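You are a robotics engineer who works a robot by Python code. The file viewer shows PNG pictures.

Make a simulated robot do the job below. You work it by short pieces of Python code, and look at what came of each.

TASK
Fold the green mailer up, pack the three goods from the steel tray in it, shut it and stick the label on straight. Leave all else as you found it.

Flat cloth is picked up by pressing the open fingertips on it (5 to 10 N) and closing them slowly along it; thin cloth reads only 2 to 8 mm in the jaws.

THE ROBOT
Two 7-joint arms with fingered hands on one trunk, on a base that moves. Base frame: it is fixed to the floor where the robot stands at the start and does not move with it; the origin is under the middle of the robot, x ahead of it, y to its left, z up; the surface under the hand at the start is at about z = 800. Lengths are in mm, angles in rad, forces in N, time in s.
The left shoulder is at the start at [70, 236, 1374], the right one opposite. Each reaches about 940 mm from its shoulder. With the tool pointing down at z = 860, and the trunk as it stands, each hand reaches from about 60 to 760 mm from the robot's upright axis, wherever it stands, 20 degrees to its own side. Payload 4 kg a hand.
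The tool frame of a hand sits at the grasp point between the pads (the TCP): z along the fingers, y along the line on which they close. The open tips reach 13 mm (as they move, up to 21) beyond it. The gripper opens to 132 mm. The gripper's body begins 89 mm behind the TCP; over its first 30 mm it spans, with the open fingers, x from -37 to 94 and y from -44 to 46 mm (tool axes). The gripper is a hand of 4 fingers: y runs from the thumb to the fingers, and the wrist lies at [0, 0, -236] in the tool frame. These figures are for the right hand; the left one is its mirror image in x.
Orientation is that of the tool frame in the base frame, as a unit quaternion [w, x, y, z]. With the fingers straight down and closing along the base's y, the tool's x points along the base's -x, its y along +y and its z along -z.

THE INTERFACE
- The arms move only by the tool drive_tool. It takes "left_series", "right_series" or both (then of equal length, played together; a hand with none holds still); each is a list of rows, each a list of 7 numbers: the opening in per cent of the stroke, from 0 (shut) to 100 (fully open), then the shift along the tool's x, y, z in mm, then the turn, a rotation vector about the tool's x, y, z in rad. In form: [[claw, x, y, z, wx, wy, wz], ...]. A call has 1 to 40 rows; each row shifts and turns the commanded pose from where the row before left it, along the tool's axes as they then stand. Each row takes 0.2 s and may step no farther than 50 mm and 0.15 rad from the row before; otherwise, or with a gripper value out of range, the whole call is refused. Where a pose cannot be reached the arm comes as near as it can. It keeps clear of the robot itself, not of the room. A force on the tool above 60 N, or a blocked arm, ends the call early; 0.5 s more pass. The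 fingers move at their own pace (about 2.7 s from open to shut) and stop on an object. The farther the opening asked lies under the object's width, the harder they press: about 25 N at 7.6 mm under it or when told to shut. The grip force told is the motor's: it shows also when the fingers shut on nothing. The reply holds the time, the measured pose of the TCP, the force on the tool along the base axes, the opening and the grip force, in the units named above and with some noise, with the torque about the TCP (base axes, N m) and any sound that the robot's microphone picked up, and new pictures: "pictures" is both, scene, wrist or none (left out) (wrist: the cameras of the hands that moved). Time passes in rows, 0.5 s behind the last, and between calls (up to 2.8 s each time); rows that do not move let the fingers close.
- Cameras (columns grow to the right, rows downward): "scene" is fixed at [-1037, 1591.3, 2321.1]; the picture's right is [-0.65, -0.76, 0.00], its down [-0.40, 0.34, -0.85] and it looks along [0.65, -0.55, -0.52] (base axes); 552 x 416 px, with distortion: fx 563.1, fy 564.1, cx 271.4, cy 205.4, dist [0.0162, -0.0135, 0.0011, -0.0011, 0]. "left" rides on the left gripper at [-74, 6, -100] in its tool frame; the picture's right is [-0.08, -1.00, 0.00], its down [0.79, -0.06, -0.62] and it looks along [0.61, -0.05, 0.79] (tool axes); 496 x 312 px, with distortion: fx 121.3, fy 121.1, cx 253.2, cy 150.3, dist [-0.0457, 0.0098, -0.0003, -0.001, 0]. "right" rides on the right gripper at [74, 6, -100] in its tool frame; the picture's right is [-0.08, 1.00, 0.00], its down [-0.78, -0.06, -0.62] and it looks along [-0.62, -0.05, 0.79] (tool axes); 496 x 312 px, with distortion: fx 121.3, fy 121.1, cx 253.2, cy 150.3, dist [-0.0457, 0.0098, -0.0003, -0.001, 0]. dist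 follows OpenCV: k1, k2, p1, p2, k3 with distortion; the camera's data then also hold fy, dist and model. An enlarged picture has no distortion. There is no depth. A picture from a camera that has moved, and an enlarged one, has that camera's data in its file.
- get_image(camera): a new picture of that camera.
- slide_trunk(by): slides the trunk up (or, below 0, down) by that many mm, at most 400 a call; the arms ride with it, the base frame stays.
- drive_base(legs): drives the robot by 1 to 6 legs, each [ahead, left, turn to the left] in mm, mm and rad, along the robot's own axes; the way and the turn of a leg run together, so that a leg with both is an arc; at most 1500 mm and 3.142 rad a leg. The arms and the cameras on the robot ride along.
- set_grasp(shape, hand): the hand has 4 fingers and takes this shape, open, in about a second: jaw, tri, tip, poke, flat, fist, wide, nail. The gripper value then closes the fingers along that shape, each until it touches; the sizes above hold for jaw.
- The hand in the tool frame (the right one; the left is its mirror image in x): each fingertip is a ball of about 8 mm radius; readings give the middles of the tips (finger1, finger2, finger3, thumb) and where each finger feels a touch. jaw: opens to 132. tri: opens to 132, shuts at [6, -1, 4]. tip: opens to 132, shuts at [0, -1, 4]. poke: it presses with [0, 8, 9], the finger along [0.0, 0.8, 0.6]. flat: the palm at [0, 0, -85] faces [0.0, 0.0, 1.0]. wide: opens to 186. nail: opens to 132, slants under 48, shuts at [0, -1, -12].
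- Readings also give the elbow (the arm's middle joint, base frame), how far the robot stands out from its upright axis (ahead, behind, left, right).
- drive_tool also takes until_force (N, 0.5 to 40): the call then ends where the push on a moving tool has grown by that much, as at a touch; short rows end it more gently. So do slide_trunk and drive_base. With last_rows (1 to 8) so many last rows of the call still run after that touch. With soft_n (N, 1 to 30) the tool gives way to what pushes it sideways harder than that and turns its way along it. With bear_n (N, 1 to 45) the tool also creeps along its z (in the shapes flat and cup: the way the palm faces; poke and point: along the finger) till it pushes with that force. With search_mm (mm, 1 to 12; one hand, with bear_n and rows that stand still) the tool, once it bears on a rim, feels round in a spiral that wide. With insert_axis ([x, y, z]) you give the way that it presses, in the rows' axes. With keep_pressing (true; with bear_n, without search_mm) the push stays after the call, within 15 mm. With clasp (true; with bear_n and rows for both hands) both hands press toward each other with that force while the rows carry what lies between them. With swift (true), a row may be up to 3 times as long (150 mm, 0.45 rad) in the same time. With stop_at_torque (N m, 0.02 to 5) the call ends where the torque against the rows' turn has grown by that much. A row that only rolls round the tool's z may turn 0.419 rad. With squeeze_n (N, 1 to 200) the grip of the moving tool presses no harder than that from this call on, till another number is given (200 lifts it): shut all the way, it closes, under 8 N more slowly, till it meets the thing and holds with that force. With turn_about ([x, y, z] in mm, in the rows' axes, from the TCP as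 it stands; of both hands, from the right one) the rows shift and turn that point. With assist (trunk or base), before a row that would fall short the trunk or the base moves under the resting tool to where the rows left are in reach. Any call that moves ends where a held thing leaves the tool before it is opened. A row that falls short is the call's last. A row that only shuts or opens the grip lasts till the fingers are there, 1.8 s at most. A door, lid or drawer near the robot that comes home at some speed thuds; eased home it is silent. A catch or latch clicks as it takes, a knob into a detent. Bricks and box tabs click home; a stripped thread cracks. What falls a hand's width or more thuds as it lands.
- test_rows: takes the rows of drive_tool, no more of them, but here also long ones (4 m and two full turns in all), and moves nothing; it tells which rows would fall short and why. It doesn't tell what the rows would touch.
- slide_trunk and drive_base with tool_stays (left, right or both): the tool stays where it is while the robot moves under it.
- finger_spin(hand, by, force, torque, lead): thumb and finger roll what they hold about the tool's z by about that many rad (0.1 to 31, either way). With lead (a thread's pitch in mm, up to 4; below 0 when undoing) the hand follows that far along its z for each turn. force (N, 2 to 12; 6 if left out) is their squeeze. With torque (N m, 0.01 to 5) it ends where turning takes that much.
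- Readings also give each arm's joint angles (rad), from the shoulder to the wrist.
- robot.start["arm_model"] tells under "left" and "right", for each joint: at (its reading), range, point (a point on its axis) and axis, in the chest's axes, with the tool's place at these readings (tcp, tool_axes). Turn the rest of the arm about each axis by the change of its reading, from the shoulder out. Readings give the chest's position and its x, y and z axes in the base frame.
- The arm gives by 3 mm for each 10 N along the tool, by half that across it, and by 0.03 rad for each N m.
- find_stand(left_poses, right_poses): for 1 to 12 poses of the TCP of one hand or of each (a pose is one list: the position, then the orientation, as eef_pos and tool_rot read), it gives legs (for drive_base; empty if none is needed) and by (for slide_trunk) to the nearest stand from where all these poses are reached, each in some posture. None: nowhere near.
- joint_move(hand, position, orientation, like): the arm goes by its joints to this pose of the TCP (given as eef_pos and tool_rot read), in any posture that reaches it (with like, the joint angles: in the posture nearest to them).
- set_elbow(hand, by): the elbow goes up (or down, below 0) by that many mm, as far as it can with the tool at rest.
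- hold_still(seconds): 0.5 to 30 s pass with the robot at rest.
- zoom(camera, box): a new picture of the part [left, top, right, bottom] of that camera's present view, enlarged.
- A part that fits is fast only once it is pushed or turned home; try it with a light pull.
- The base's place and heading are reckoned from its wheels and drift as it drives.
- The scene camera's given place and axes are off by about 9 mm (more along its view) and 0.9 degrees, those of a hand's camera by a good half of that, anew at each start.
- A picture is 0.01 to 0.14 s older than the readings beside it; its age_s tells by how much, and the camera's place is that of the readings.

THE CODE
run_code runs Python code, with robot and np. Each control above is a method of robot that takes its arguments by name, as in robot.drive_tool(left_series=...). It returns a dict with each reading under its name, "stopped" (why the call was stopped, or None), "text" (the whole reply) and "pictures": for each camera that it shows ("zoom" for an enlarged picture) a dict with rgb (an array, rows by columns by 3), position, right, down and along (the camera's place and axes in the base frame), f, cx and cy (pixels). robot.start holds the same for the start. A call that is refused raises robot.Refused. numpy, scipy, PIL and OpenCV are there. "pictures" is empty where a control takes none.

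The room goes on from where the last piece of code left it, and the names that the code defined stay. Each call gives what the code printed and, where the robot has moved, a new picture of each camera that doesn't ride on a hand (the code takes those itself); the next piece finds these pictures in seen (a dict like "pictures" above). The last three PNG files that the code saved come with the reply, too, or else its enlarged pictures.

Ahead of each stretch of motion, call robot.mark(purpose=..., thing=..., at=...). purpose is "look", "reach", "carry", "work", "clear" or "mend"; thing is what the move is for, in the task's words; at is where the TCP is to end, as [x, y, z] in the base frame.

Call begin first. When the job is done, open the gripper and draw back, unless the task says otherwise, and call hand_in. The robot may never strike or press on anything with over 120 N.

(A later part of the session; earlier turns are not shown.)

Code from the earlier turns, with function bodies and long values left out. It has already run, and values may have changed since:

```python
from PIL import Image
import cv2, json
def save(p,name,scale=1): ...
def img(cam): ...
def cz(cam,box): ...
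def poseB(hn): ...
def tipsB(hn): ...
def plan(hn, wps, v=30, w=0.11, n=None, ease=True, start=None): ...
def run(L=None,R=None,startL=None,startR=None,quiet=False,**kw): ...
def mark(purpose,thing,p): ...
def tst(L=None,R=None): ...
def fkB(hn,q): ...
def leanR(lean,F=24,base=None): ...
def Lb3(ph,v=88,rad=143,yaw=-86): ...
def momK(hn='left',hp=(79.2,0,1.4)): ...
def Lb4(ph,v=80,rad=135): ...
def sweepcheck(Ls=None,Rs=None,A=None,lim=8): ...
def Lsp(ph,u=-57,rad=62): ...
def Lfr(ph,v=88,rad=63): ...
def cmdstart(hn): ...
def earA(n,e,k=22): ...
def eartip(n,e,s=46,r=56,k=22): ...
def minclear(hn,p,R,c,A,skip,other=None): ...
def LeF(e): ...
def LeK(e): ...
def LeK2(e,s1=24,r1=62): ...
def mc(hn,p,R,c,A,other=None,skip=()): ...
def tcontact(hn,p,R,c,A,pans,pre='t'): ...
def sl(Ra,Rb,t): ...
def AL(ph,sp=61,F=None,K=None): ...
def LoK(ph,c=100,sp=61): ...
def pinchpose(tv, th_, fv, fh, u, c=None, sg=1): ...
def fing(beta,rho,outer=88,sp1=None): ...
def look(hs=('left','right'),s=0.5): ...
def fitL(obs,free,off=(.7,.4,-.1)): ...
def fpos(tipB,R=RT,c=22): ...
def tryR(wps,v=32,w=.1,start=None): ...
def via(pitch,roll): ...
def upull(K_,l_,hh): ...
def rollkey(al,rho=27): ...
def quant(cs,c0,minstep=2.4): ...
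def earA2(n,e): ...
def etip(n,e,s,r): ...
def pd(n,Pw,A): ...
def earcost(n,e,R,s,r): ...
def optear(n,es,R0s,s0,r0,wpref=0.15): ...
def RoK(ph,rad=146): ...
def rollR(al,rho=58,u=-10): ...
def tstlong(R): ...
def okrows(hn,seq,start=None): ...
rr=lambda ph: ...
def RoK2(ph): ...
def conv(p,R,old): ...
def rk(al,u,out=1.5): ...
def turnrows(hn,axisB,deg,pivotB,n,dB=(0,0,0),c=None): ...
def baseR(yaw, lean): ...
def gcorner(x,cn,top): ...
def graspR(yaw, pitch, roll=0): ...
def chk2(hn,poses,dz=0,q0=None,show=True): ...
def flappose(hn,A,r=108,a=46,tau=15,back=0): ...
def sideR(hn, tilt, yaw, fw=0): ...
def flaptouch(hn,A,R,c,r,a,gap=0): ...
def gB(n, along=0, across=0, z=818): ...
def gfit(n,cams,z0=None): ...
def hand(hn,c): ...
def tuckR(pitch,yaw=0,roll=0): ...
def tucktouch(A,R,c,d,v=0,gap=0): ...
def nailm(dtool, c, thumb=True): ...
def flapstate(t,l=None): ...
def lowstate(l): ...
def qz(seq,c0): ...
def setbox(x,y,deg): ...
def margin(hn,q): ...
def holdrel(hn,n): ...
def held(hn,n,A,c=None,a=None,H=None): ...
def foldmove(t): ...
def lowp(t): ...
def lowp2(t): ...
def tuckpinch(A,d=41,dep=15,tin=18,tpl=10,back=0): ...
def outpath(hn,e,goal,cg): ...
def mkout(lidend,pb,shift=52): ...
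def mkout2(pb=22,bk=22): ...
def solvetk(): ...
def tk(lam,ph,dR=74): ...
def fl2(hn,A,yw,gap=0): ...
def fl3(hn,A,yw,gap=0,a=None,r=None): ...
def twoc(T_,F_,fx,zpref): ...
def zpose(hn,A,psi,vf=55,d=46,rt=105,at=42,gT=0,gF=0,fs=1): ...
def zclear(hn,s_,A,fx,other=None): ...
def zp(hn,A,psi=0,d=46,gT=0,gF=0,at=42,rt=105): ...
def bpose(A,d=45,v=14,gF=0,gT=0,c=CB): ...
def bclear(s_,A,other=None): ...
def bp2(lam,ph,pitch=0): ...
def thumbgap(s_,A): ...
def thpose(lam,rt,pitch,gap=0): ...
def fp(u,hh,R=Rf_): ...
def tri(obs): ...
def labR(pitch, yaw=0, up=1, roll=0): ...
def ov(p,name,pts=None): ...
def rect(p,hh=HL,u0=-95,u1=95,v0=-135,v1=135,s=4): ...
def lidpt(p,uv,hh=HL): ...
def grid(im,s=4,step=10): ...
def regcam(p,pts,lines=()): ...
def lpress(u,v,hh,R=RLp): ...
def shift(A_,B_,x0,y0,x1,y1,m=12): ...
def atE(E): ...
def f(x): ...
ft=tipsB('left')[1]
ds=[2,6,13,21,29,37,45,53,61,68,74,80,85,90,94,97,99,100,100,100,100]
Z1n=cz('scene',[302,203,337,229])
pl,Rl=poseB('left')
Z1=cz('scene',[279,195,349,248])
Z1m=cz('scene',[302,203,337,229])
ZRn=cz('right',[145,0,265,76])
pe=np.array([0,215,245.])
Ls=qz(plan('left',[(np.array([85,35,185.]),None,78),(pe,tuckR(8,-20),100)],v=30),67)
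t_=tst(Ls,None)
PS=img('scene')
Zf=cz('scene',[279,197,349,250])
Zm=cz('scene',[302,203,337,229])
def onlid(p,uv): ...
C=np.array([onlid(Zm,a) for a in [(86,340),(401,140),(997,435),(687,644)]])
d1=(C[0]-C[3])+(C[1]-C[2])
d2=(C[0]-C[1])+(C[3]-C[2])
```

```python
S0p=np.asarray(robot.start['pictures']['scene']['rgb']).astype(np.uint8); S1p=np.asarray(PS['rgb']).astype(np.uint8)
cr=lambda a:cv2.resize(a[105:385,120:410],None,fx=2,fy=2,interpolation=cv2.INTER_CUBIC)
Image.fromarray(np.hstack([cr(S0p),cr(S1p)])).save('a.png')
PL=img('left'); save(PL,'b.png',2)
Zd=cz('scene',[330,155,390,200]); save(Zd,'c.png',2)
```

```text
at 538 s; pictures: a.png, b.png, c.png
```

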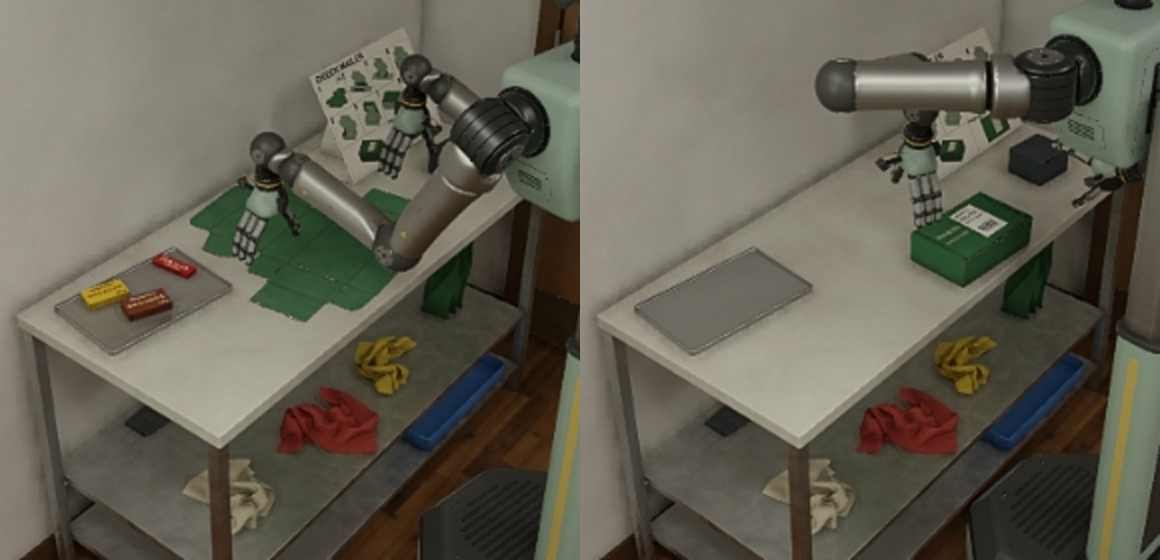

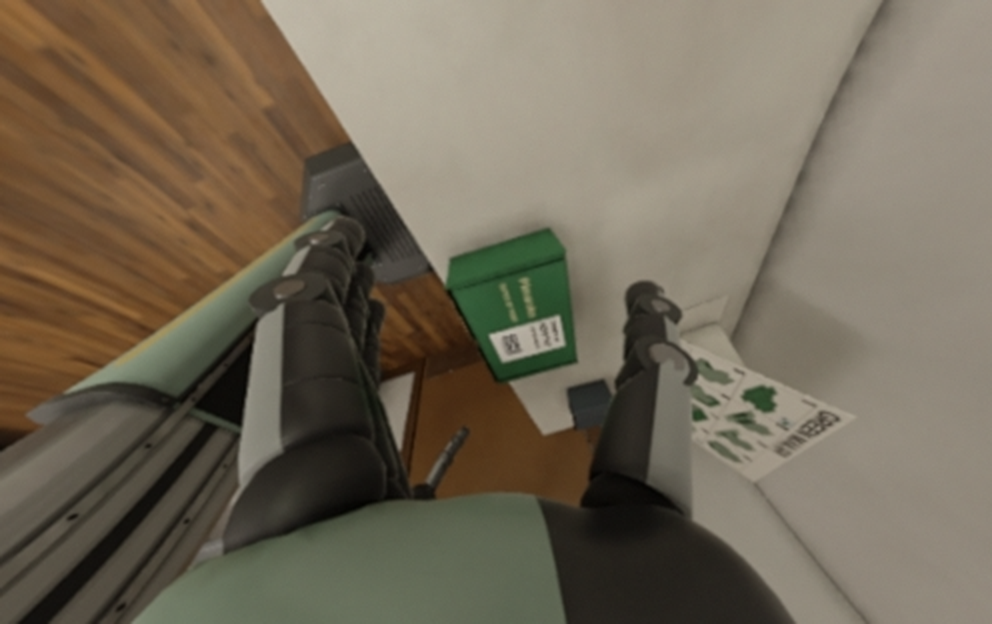

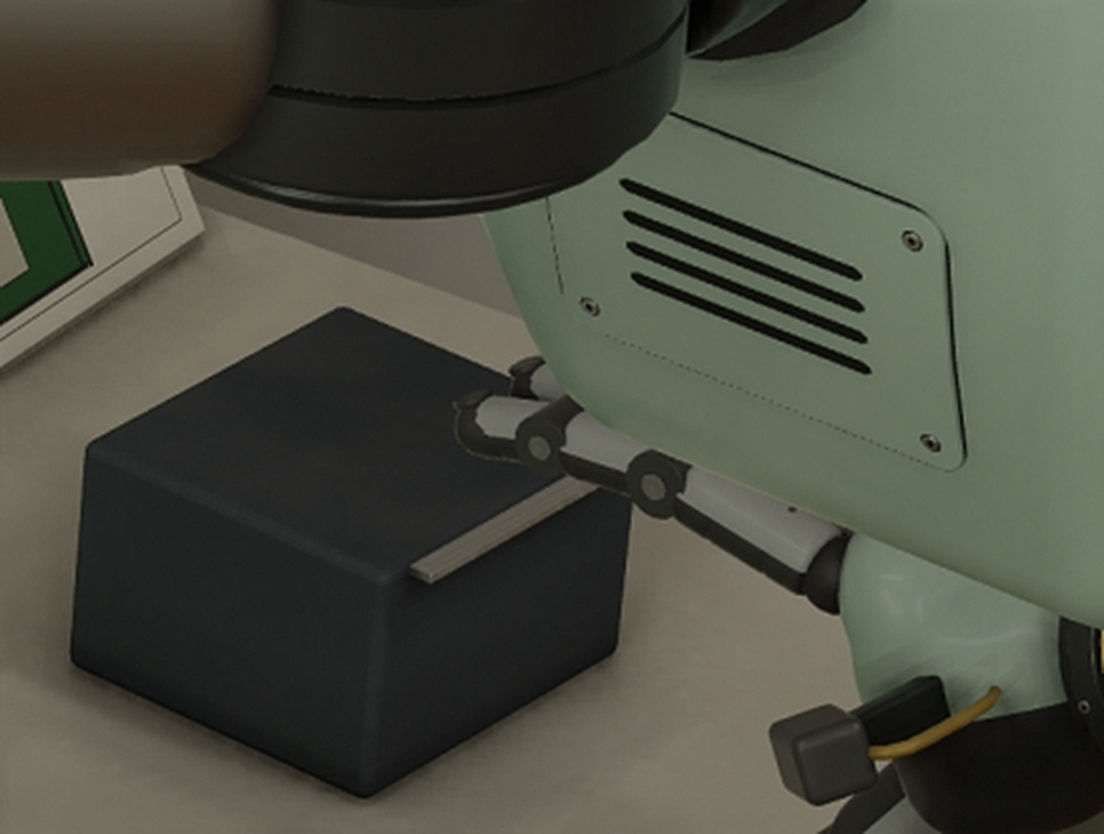

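Request:
hand_in()

```text
Handed in.
```

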